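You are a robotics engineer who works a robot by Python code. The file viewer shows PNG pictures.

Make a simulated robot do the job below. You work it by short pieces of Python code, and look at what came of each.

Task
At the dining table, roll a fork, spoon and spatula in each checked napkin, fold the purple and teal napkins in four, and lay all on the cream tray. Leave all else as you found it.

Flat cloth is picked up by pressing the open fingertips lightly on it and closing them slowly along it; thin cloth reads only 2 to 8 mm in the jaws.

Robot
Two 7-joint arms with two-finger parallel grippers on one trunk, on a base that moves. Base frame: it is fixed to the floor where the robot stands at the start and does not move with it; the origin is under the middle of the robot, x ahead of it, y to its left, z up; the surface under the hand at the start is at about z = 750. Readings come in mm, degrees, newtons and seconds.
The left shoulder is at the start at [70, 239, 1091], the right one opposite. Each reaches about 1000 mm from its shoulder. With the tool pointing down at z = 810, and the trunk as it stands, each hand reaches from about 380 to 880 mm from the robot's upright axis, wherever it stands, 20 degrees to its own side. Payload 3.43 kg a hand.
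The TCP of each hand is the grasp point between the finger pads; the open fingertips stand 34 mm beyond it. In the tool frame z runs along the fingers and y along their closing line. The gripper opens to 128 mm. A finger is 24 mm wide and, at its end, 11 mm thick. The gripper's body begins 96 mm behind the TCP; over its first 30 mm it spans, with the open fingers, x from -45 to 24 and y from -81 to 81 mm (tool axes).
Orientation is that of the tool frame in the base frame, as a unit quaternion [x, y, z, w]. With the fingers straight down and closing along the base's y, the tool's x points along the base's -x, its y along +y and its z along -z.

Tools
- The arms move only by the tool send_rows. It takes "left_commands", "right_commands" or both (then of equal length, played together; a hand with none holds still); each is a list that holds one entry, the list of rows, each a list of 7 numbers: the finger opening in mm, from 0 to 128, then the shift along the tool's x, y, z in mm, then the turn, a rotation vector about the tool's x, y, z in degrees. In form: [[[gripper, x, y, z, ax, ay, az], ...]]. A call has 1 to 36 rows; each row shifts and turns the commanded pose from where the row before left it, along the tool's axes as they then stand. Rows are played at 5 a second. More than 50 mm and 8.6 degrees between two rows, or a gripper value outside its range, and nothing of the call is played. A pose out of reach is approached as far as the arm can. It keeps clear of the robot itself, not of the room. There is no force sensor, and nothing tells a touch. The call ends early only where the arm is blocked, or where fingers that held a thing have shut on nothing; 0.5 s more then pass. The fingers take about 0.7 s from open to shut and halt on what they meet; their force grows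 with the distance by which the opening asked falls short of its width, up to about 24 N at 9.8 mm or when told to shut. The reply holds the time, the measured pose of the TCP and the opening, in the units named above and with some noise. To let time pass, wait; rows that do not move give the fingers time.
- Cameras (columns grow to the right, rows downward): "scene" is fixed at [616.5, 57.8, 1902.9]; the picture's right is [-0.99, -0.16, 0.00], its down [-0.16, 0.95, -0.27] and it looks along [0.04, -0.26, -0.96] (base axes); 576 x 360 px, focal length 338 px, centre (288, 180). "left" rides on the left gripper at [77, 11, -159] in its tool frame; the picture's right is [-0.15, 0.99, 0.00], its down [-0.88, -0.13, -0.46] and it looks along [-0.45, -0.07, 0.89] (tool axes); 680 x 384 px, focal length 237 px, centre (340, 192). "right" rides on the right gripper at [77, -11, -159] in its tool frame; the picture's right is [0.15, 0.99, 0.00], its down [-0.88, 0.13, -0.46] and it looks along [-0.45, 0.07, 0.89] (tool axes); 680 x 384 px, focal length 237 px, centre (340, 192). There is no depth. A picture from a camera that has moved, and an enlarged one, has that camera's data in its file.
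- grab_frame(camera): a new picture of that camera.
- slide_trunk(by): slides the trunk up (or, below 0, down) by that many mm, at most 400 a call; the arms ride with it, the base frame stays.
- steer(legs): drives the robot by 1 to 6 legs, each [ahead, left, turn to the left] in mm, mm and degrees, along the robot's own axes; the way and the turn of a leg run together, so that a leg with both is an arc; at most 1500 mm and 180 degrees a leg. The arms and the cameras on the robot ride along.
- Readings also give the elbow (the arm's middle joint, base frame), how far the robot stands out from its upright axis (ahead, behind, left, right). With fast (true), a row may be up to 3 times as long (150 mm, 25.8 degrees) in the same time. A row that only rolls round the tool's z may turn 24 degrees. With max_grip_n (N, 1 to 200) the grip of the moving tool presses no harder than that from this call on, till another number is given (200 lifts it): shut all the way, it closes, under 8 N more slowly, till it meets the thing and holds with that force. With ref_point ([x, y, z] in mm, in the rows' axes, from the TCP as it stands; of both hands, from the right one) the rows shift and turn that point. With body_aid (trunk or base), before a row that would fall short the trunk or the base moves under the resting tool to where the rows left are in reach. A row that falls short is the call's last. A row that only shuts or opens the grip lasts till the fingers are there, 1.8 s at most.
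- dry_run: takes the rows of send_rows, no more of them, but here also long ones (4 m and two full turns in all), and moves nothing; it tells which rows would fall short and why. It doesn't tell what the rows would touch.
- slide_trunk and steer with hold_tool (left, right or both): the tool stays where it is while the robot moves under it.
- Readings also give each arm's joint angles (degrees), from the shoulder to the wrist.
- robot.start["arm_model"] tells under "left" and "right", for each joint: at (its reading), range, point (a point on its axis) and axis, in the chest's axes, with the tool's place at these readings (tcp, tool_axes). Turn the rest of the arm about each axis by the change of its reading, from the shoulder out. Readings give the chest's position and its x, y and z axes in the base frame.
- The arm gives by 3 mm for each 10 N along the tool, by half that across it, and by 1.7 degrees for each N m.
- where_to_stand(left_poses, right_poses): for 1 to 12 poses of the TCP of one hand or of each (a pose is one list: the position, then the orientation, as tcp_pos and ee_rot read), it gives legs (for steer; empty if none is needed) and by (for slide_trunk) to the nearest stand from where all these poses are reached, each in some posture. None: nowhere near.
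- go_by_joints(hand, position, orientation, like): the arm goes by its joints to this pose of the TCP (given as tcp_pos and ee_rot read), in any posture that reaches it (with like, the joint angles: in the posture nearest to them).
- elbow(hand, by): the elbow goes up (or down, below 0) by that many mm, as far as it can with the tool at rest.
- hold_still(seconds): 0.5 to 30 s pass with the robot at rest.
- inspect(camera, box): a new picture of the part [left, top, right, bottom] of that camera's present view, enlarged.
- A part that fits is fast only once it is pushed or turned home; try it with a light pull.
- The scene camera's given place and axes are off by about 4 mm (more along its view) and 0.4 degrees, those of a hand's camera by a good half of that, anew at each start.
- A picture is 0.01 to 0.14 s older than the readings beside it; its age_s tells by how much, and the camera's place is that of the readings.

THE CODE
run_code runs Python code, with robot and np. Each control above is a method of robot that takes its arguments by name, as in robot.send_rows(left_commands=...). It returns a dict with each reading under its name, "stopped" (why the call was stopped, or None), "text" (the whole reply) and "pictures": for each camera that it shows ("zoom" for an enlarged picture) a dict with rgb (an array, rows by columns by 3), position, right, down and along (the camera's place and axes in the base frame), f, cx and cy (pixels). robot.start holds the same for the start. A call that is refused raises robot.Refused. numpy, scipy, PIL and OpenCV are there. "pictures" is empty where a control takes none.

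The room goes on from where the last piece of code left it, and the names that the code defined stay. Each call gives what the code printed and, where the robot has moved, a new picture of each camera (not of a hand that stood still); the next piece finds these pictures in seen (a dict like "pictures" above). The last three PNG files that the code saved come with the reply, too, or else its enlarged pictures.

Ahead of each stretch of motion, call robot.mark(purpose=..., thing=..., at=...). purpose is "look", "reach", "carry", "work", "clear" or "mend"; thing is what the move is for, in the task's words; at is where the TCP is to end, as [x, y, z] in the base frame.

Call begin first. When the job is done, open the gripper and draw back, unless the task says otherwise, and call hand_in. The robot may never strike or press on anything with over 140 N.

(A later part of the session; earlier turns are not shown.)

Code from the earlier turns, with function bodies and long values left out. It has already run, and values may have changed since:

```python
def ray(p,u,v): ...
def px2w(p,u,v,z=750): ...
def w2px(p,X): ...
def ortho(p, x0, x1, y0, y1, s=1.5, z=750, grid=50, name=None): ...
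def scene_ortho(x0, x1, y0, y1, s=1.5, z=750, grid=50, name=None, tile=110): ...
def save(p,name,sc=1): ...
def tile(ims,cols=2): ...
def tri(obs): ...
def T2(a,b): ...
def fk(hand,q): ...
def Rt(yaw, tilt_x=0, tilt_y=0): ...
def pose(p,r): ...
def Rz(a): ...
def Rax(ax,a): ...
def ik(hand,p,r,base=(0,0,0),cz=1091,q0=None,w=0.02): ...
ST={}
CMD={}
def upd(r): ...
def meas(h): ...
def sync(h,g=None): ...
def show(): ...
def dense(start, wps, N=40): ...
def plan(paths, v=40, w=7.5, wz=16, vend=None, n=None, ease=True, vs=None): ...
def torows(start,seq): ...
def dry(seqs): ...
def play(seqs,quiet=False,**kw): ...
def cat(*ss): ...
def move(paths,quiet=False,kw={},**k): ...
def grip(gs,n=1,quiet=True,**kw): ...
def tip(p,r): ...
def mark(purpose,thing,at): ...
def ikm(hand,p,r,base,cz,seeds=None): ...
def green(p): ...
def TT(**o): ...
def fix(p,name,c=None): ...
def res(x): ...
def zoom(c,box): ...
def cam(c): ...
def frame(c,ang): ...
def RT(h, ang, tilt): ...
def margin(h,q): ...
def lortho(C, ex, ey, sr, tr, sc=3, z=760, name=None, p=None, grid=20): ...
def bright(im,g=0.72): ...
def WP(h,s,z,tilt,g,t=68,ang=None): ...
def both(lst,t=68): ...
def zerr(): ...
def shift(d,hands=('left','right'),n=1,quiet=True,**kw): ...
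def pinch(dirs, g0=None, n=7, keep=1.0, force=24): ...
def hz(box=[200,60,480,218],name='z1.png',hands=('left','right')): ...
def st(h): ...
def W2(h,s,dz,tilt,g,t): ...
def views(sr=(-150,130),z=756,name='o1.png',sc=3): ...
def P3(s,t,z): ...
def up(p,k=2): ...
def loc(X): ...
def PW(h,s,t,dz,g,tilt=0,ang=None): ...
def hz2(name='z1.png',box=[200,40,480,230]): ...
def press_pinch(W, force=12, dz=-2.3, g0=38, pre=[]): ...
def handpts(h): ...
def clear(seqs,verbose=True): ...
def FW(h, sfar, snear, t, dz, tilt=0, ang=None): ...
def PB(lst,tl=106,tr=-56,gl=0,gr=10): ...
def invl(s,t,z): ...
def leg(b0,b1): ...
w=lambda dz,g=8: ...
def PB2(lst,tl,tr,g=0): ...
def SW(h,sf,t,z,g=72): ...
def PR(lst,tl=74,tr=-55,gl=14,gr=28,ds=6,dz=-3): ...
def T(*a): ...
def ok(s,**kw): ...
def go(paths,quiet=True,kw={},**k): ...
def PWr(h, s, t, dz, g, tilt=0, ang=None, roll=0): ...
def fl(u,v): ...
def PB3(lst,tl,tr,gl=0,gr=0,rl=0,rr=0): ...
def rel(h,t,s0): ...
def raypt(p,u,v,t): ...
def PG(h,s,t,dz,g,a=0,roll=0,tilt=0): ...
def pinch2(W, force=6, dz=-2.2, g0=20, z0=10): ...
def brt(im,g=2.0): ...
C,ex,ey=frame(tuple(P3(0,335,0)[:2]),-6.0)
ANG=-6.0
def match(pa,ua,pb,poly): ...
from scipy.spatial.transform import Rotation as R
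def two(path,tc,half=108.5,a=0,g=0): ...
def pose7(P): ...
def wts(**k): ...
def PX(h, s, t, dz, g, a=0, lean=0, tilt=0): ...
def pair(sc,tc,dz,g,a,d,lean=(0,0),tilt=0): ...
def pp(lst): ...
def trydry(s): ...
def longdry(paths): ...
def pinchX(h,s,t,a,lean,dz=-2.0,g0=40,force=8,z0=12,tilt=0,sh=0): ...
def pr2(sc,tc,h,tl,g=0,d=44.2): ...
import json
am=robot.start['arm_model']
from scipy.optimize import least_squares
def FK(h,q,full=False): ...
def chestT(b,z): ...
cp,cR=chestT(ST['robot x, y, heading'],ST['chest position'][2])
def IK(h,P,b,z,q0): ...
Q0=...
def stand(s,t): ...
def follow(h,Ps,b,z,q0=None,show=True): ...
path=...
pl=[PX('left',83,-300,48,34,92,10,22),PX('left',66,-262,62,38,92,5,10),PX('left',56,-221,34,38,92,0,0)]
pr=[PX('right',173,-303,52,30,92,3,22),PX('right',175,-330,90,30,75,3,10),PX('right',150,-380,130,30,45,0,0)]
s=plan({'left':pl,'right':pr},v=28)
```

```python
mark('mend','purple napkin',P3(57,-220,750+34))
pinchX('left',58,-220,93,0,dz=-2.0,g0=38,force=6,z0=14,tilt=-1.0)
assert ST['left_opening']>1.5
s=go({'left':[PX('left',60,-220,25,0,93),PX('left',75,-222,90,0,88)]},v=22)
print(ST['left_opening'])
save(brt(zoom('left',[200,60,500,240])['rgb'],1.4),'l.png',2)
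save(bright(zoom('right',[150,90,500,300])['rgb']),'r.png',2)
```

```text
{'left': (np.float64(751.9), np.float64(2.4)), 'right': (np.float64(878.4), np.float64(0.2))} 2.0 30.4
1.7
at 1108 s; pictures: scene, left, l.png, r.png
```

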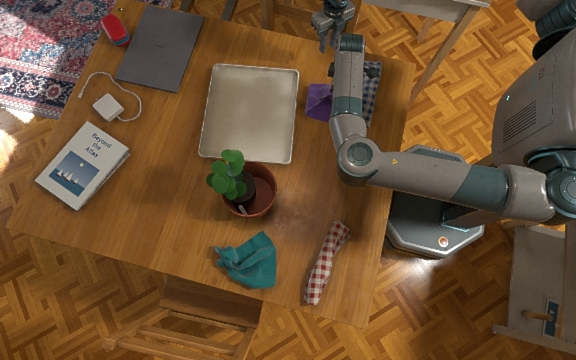

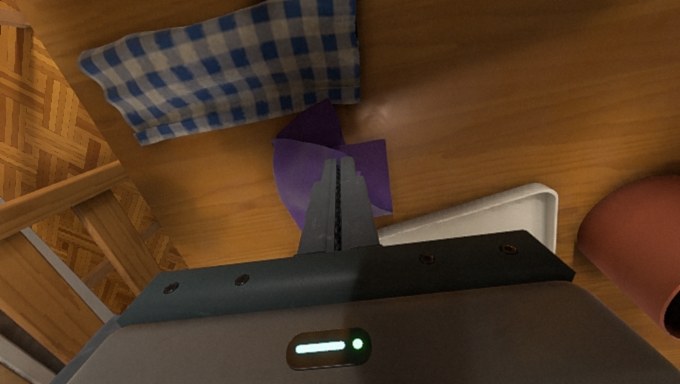

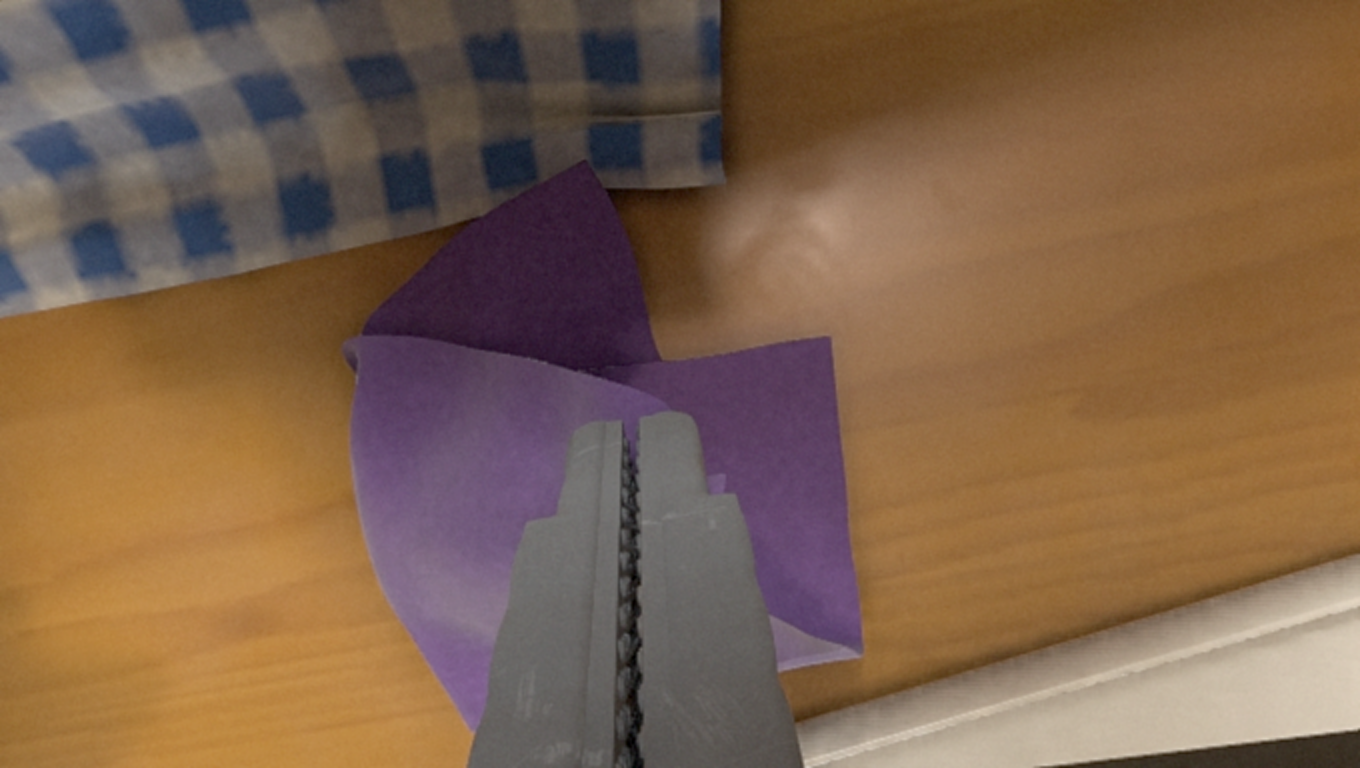

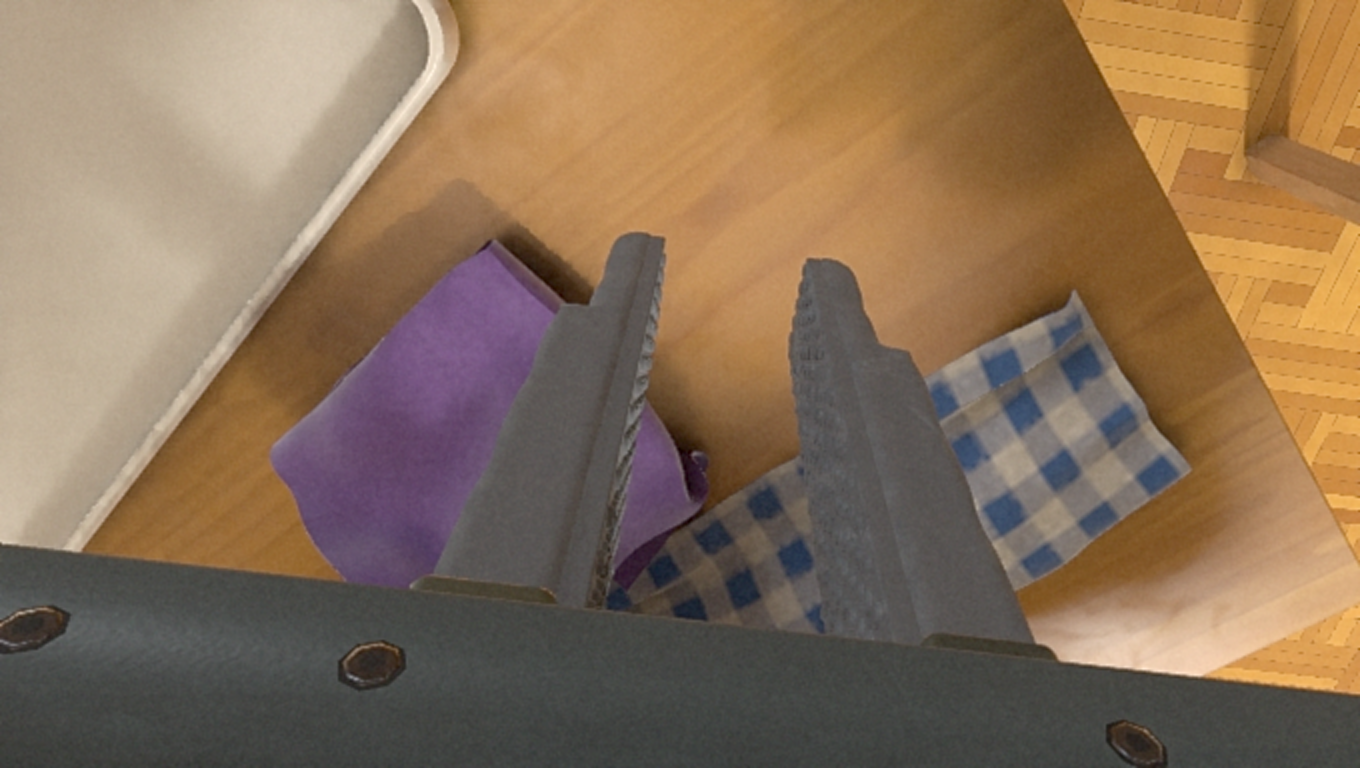

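```python
mark('mend','purple napkin',P3(20,20,750+34+355))
s=plan({'left':[PX('left',100,-210,200,0,65),PX('left',105,-170,310,0,25),PX('left',95,-130,358,0,0)],
        'right':[PX('right',130,-400,150,34,25,12),PX('right',105,-420,165,38,8,28),PX('right',95,-420,170,40,0,38)]},v=36); clear(s); play(ok(s),quiet=True)
b=stand(-584,0); r=robot.steer(legs=[leg(ST['robot x, y, heading'],b)]); upd(r); sync('left',0); sync('right',40)
print(r['stopped'],ST['robot x, y, heading'],ST['left_opening'],loc(ST['left_tcp_pos']),loc(ST['right_tcp_pos']))
save(brt(cam('left')['rgb'],1.3),'l.png',2); save(bright(cam('right')['rgb']),'r.png',2)
z=zoom('scene',[280,100,420,230]); save(bright(z['rgb']),'z.png',2)
```

```text
{'left': {'pot': 287, 'leaves': 268, 'body_z': 242}, 'right': {'pot': 428, 'leaves': 417, 'body_z': 243}}
None [-79.8, -268.7, -6.2] 1.7 [ 27.8  18.  394.1] [  25.9 -293.4  195.6]
at 1114 s; pictures: scene, right, left, l.png, r.png, z.png
```

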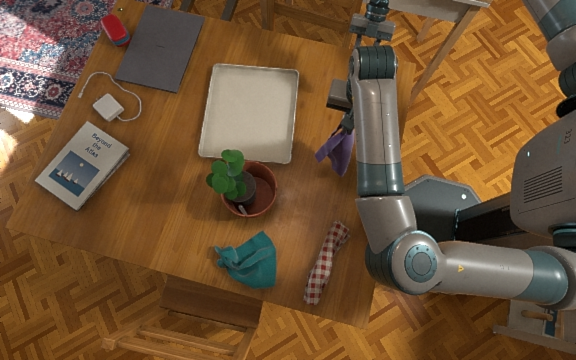

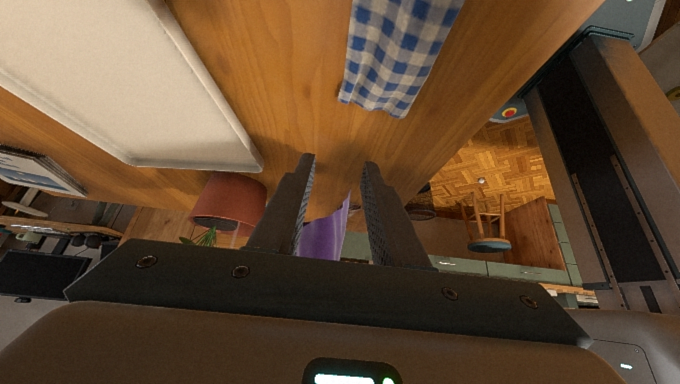

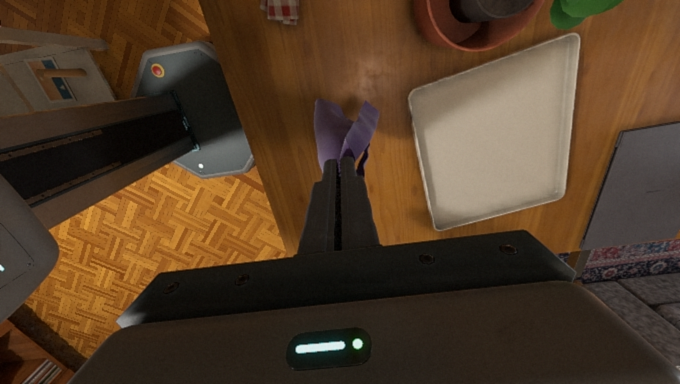

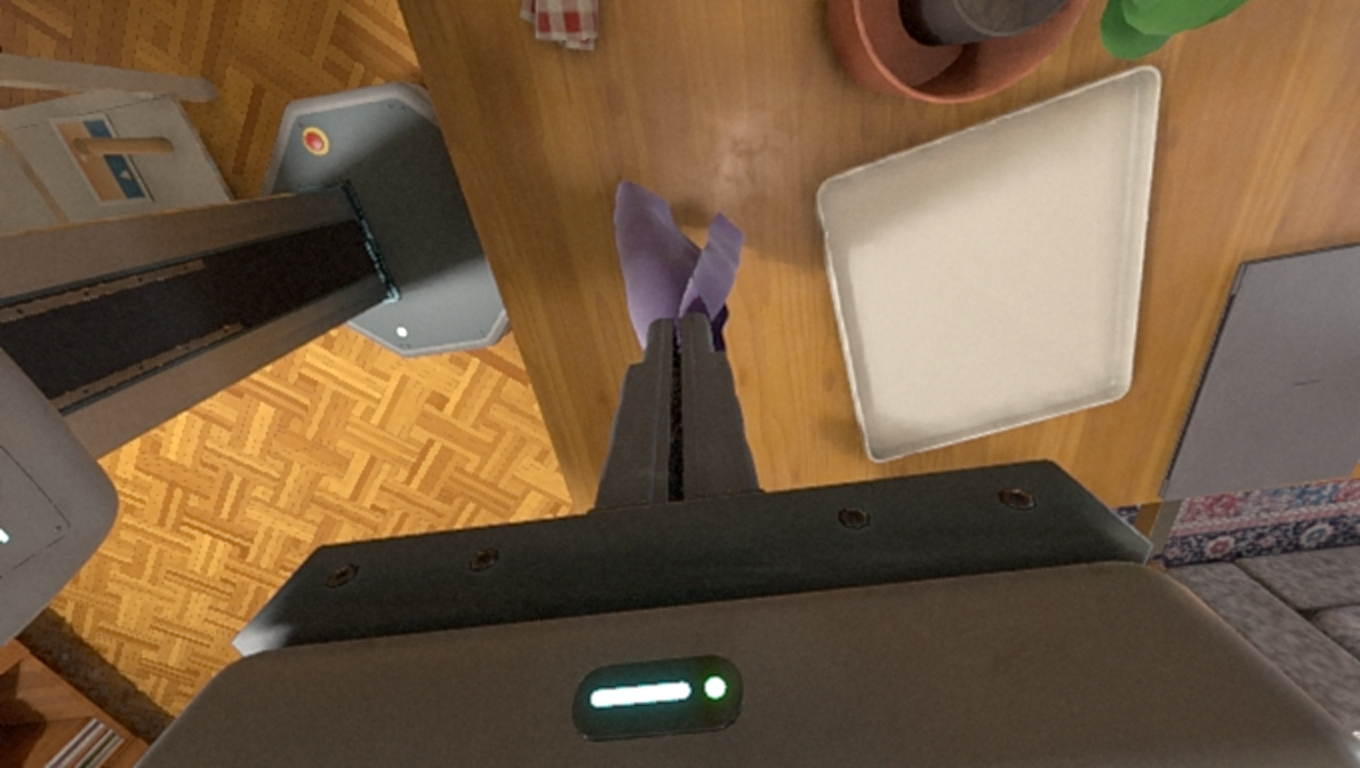

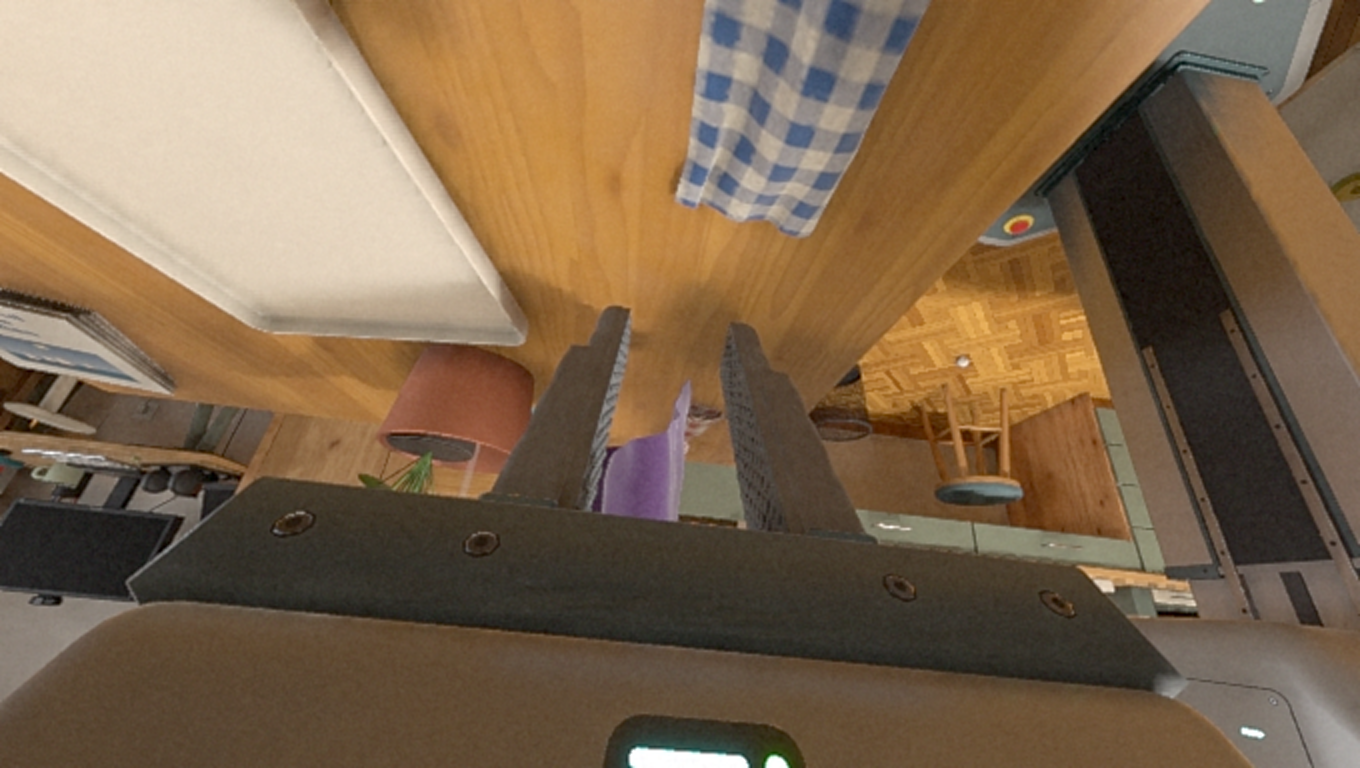

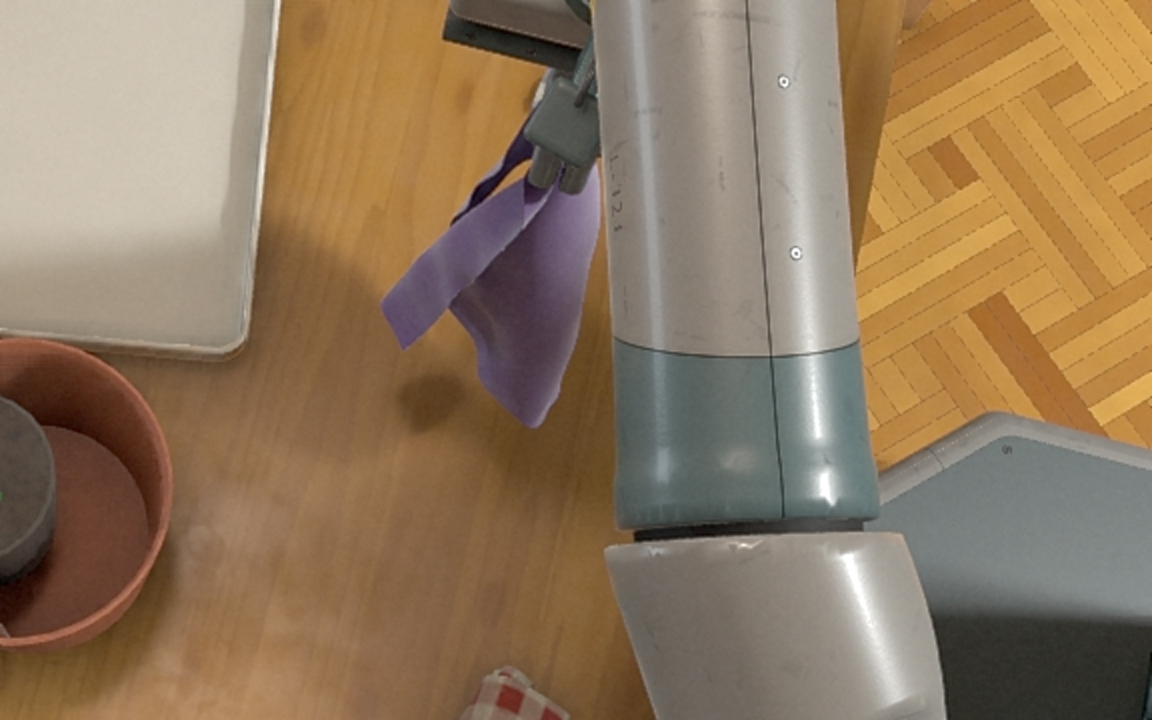

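```python
mark('mend','purple napkin',P3(55,-150,750+200))
s=go({'right':[PX('right',55,-160,195,44,0,64)]},v=34)
pR1=cam('right'); zR1=zoom('right',[270,130,410,260]); zS=zoom('scene',[310,105,380,185]); zL=zoom('left',[290,80,400,190])
save(brt(zR1['rgb'],1.2),'r.png',2); save(brt(zS['rgb'],1.3),'z.png',2); save(brt(zL['rgb'],1.5),'l.png',2)
```

```text
at 1116 s; pictures: scene, right, r.png, z.png, l.png
```

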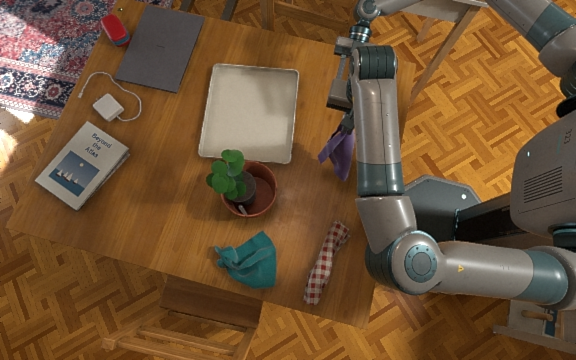

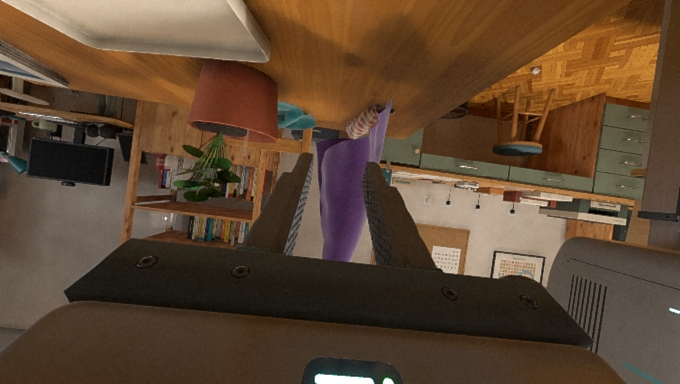

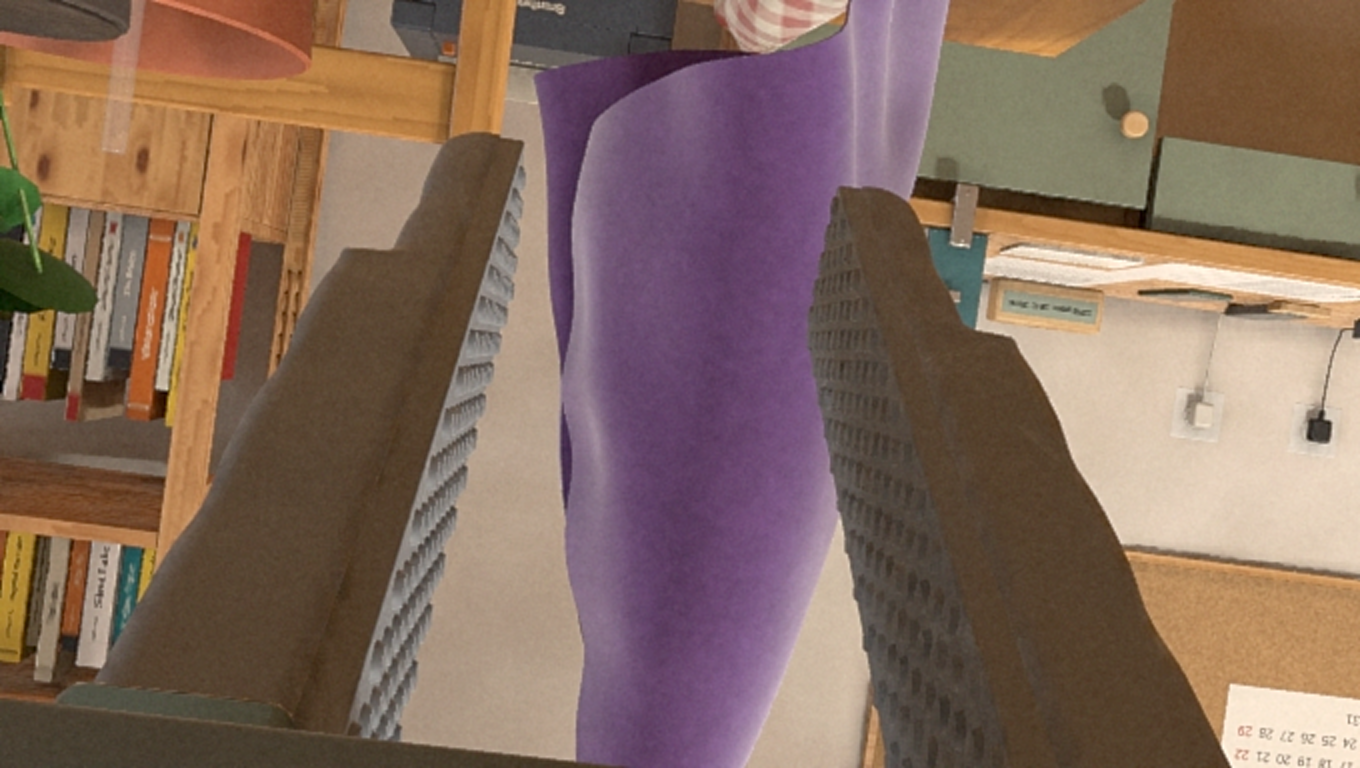

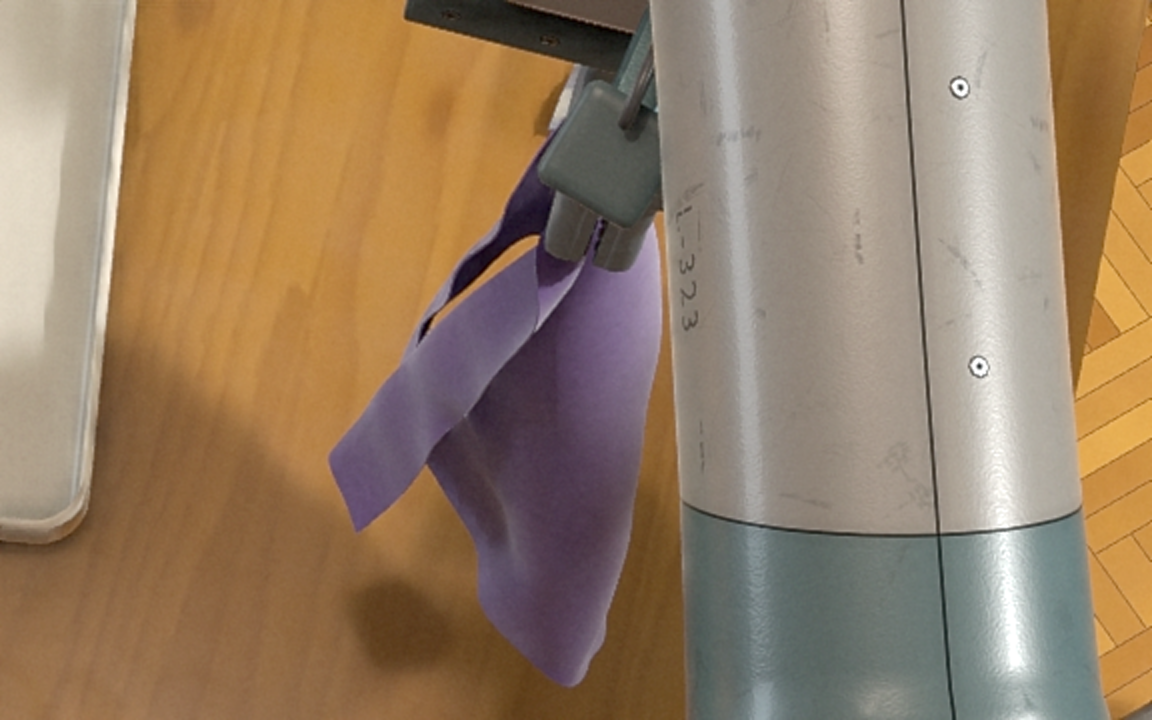

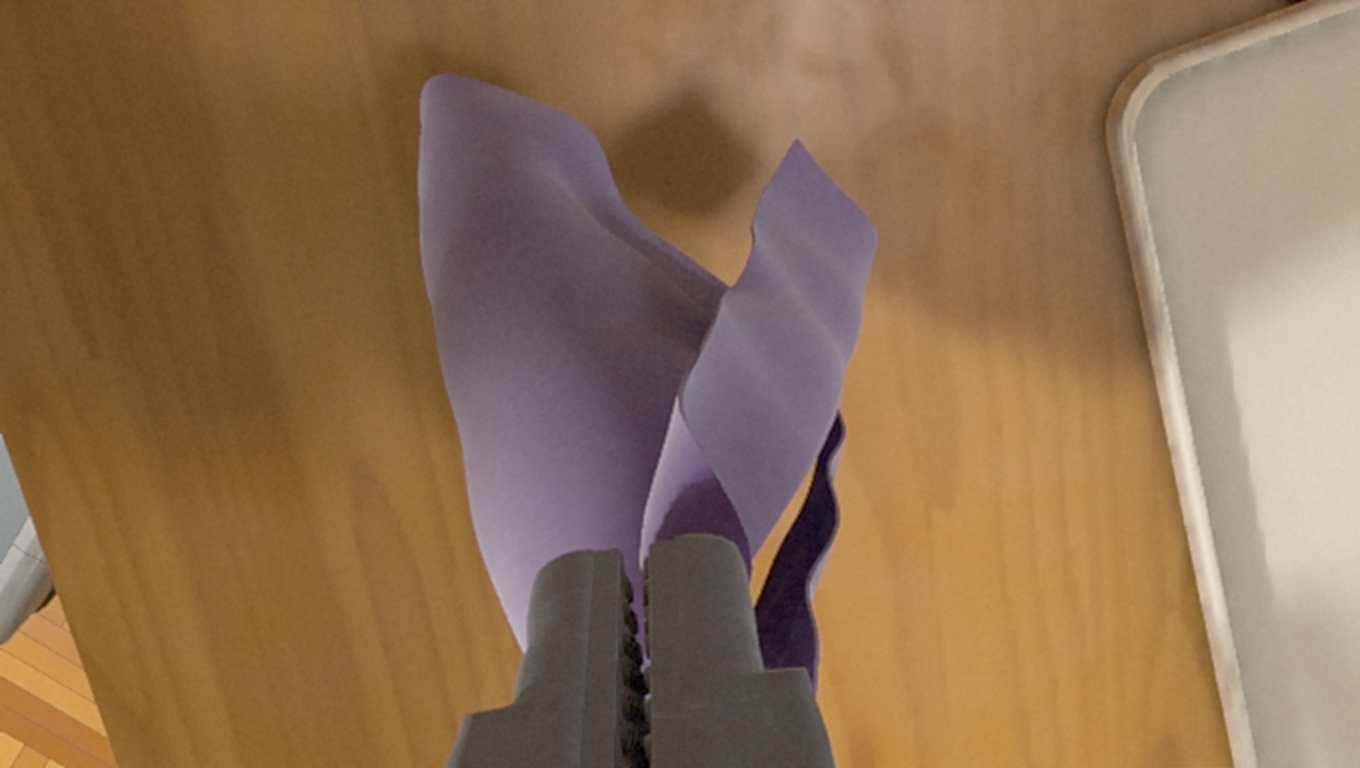

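```python
a1=T((zL,797/2,140/2),(zS,357/2,530/2))
a1b=T((zL,797/2,140/2),(zS,357/2,530/2),(zR1,537/2,75/2))
a2=T((zL,878/2,235/2),(zS,329/2,460/2))
a3=T((zL,680/2,400/2),(zS,537/2,330/2))
a4=T((zL,440/2,74/2),(zS,572/2,686/2))
print(loc(CMD['left'][0]))
```

```text
[ 67.6  47.7 144.9] [0.5 0.5]
[ 75.3  44.9 134.5] [ 6.7  8.2 14.8]
[ 83.9  23.5 141.9] [1.1 1.1]
[ 34.9  38.6 330.2] [1.7 1.7]
[-18.5  72.1 107.5] [3. 3.]
[ 27.8  18.  394.1]
at 1116 s; pictures: none, as the robot has not moved
```

```python
mark('mend','purple napkin',P3(50,25,750+394))
s=plan({'left':[PX('left',38,22,358,0,65),PX('left',50,25,358,0,132)],'right':[PX('right',25,-165,190,44,-8,64),PX('right',-35,-135,185,44,-14,64)]},v=30,wz=12); clear(s); play(ok(s),quiet=True)
robot.hold_still(seconds=1.0)
zR1=zoom('right',[250,90,430,250]); zS=zoom('scene',[305,115,385,205]); zL=zoom('left',[270,100,420,240])
save(brt(zR1['rgb'],1.2),'r.png',2); save(brt(zS['rgb'],1.3),'z.png',2); save(brt(zL['rgb'],1.5),'l.png',2)
```

```text
{'left': {'pot': 282, 'leaves': 222, 'body_z': 489}, 'right': {'pot': 298, 'leaves': 311, 'body_z': 168}}
at 1122 s; pictures: scene, right, left, r.png, z.png, l.png
```

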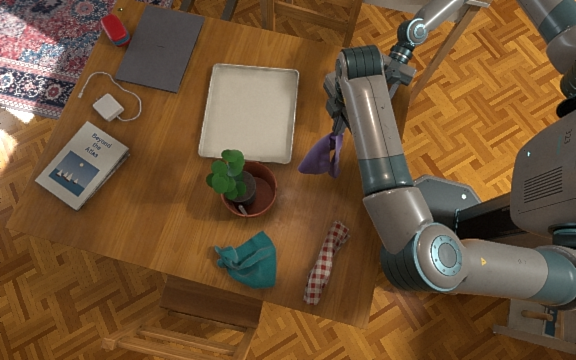

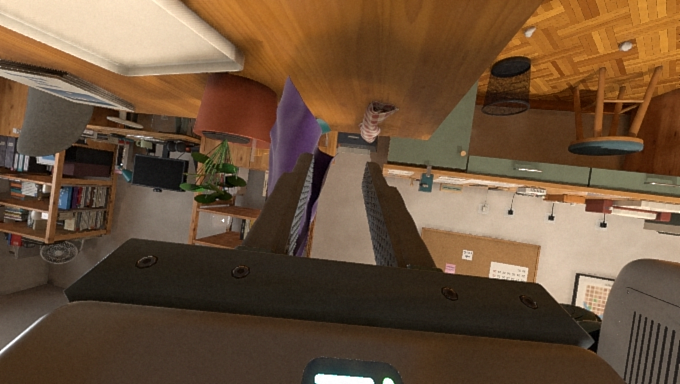

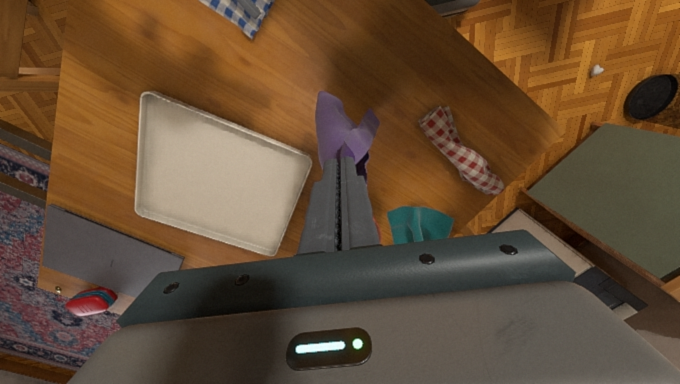

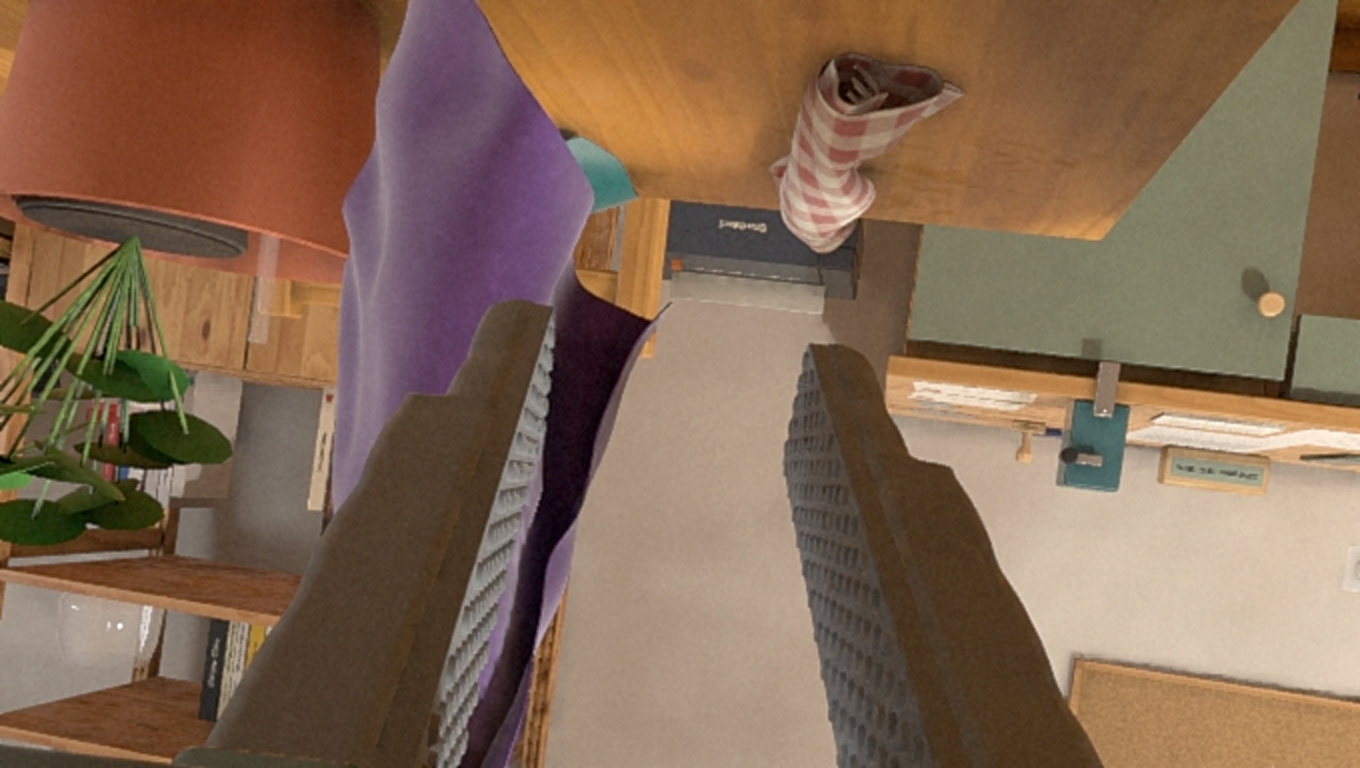

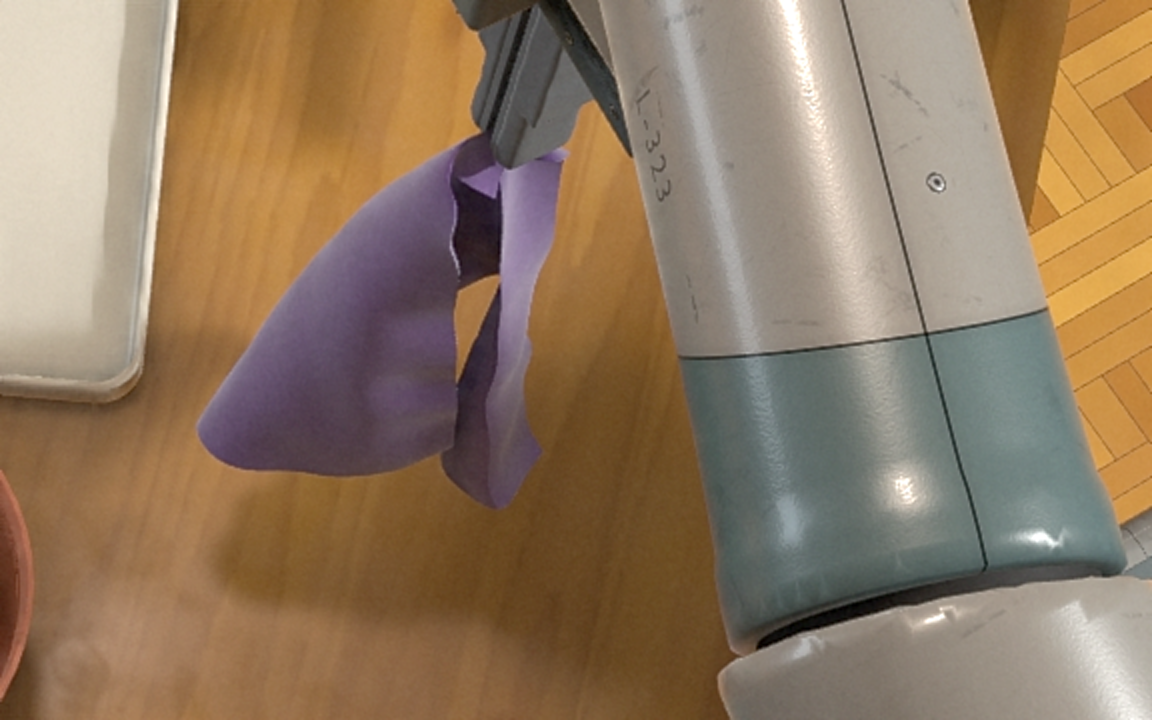

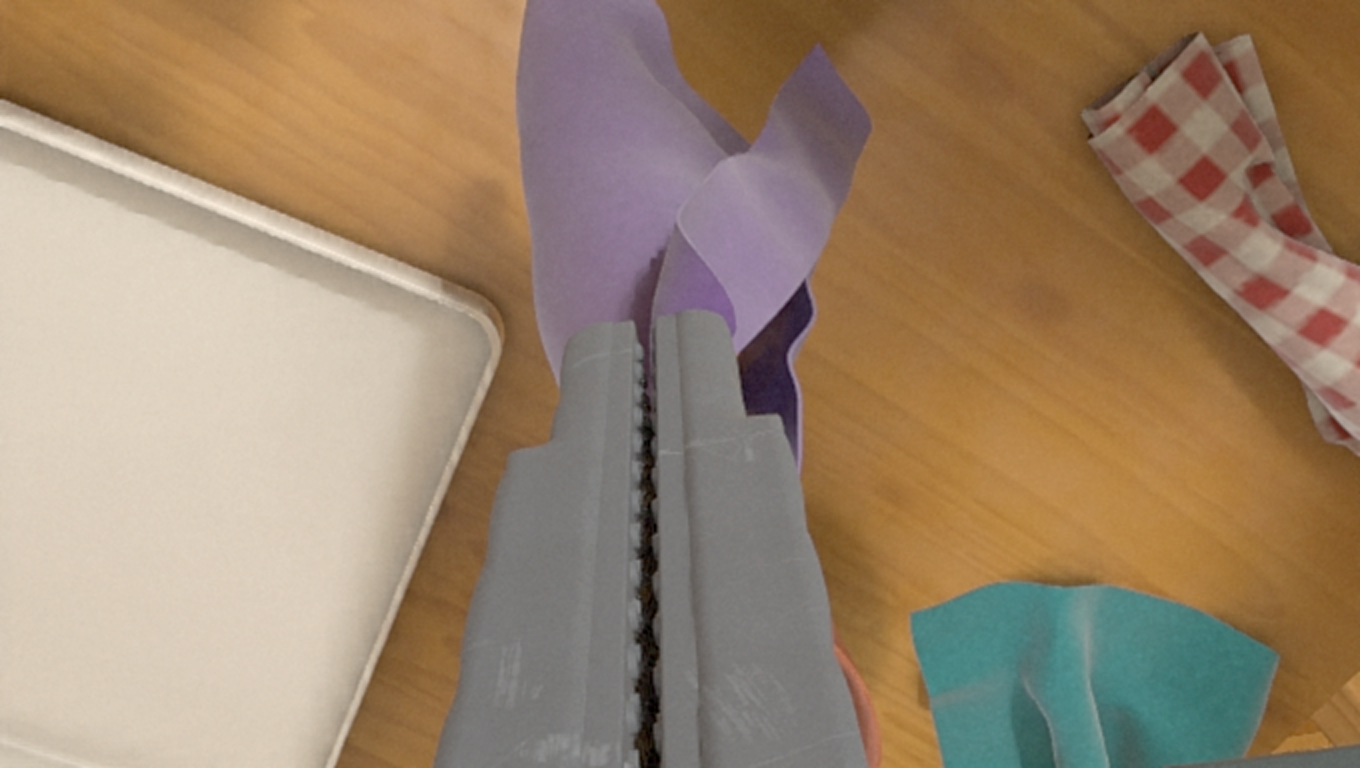

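```python
c1=T((zL,819/2,43/2),(zS,543/2,452/2),(zR1,670/2,303/2))
c1b=T((zL,819/2,43/2),(zR1,670/2,303/2))
c2=T((zL,872/2,127/2),(zS,497/2,509/2))
c3=T((zL,748/2,152/2),(zS,530/2,340/2))
```

```text
[  2.7  53.  138.4] [1.  3.1 4. ]
[  4.3  53.1 138.2] [2.5 2.5]
[ 12.3  81.7 141.3] [0.2 0.2]
[ 24.7  40.8 225. ] [4.6 4.6]
at 1122 s; pictures: none, as the robot has not moved
```

```python
tg=np.array([12.4,69,154.])
def along(h,tg,back,g,a,lean,tilt):
    P=PX(h,*tg,g,a,lean,tilt); return (P[0]-P[1].apply([0,0,back]),P[1],g)
mark('mend','purple napkin',along('right',tg,0,36,-17,66,-12)[0])
s=plan({'right':[along('right',tg,110,40,-16,65,-8),along('right',tg,45,36,-17,66,-12),along('right',tg,0,34,-17,66,-12)]},vs=[30,24,14]); clear(s); play(ok(s),quiet=True)
zR1=zoom('right',[280,110,410,230]); zL=zoom('left',[310,80,430,190])
save(brt(zR1['rgb'],1.4),'r.png',2); save(brt(zL['rgb'],1.3),'l.png',2)
```

```text
{'right': {'pot': 158, 'leaves': 224, 'body_z': 123}}
at 1124 s; pictures: scene, right, r.png, l.png
```

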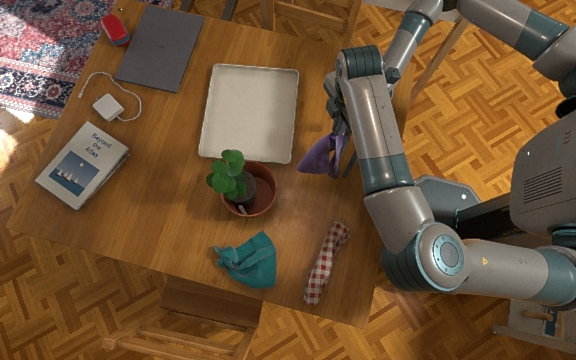

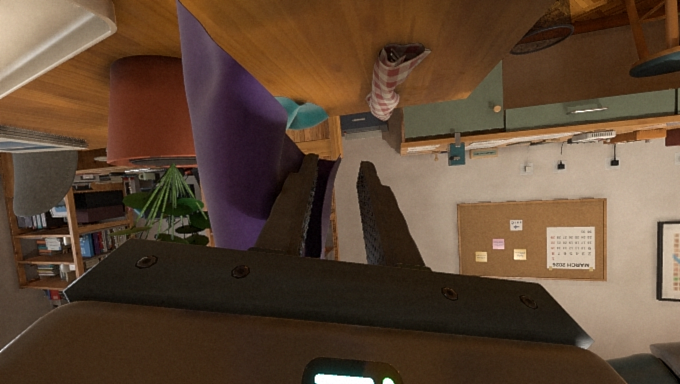

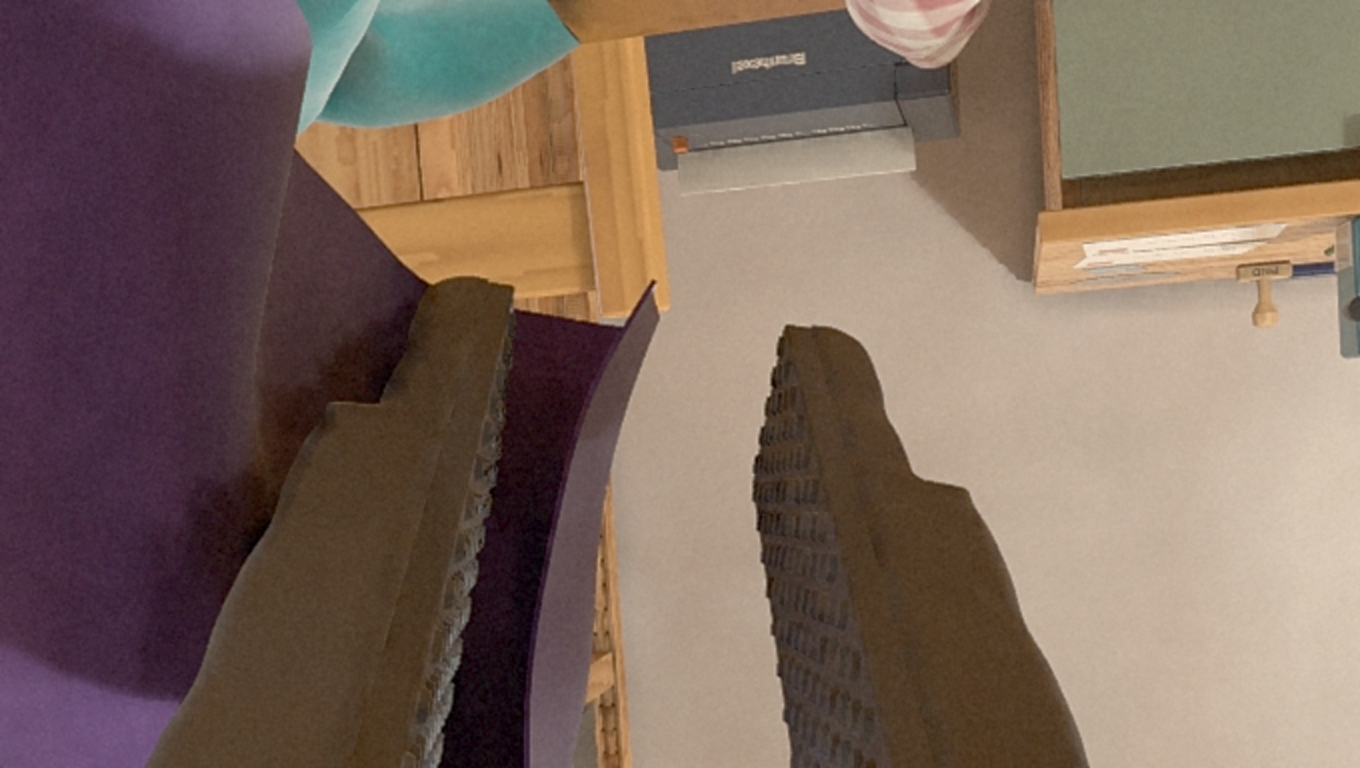

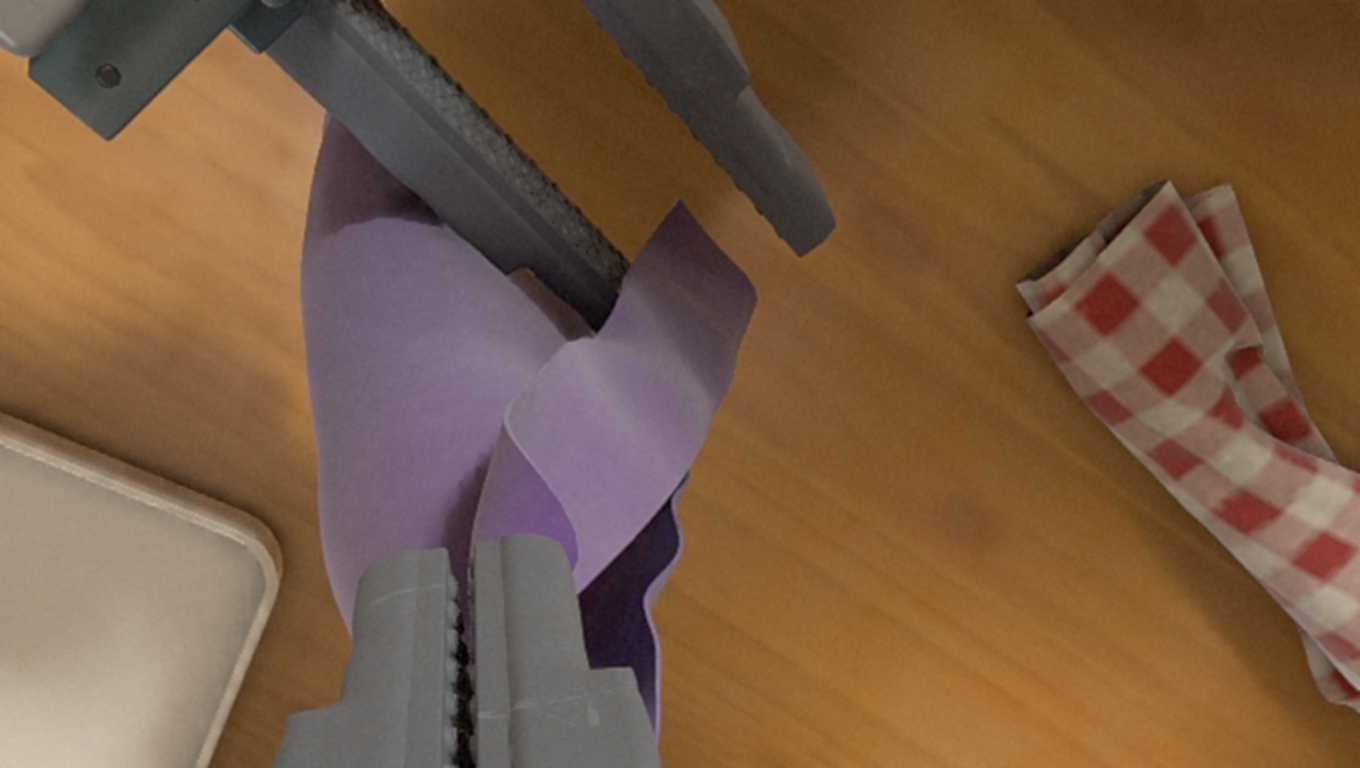

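```python
grip({'right':0},n=3,max_grip_n=5); print(ST['left_opening'],ST['right_opening'])
assert ST['right_opening']>0.5
mark('mend','purple napkin',P3(70,0,750+34+260))
pl=[PX('left',52,45,345,0,126),PX('left',58,78,320,0,112),PX('left',66,98,285,0,100),PX('left',70,102,262,0,92)]
pr=[PX('right',16,20,152,0,-14,58,-9),PX('right',35,-45,170,0,-9,42,-5),PX('right',58,-88,220,0,-3,20,-1),PX('right',70,-100,262,0,0,4,0)]
s=plan({'left':pl,'right':pr},v=30)
def tipof(P): return P[0]+P[1].apply([0,0,34])
print([round(np.linalg.norm(tipof(a)-tipof(b))) for a,b in zip(s['left'],s['right'])]); clear(s); play(ok(s),quiet=True)
print(ST['left_opening'],ST['right_opening'])
save(brt(zoom('right',[220,60,460,240])['rgb'],1.2),'r.png',2); save(brt(zoom('left',[220,60,460,240])['rgb'],1.4),'l.png',2)
save(brt(zoom('scene',[280,80,390,200])['rgb'],1.2),'z.png',2)
```

```text
2.0 2.0
[208, 202, 199, 198, 198, 198, 199, 198, 198, 201, 202]
{'left': {'pot': 174, 'leaves': 183, 'body_z': 394}, 'right': {'pot': 165, 'leaves': 225, 'body_z': 132}}
1.7 2.0
at 1132 s; pictures: scene, right, left, r.png, l.png, z.png
```

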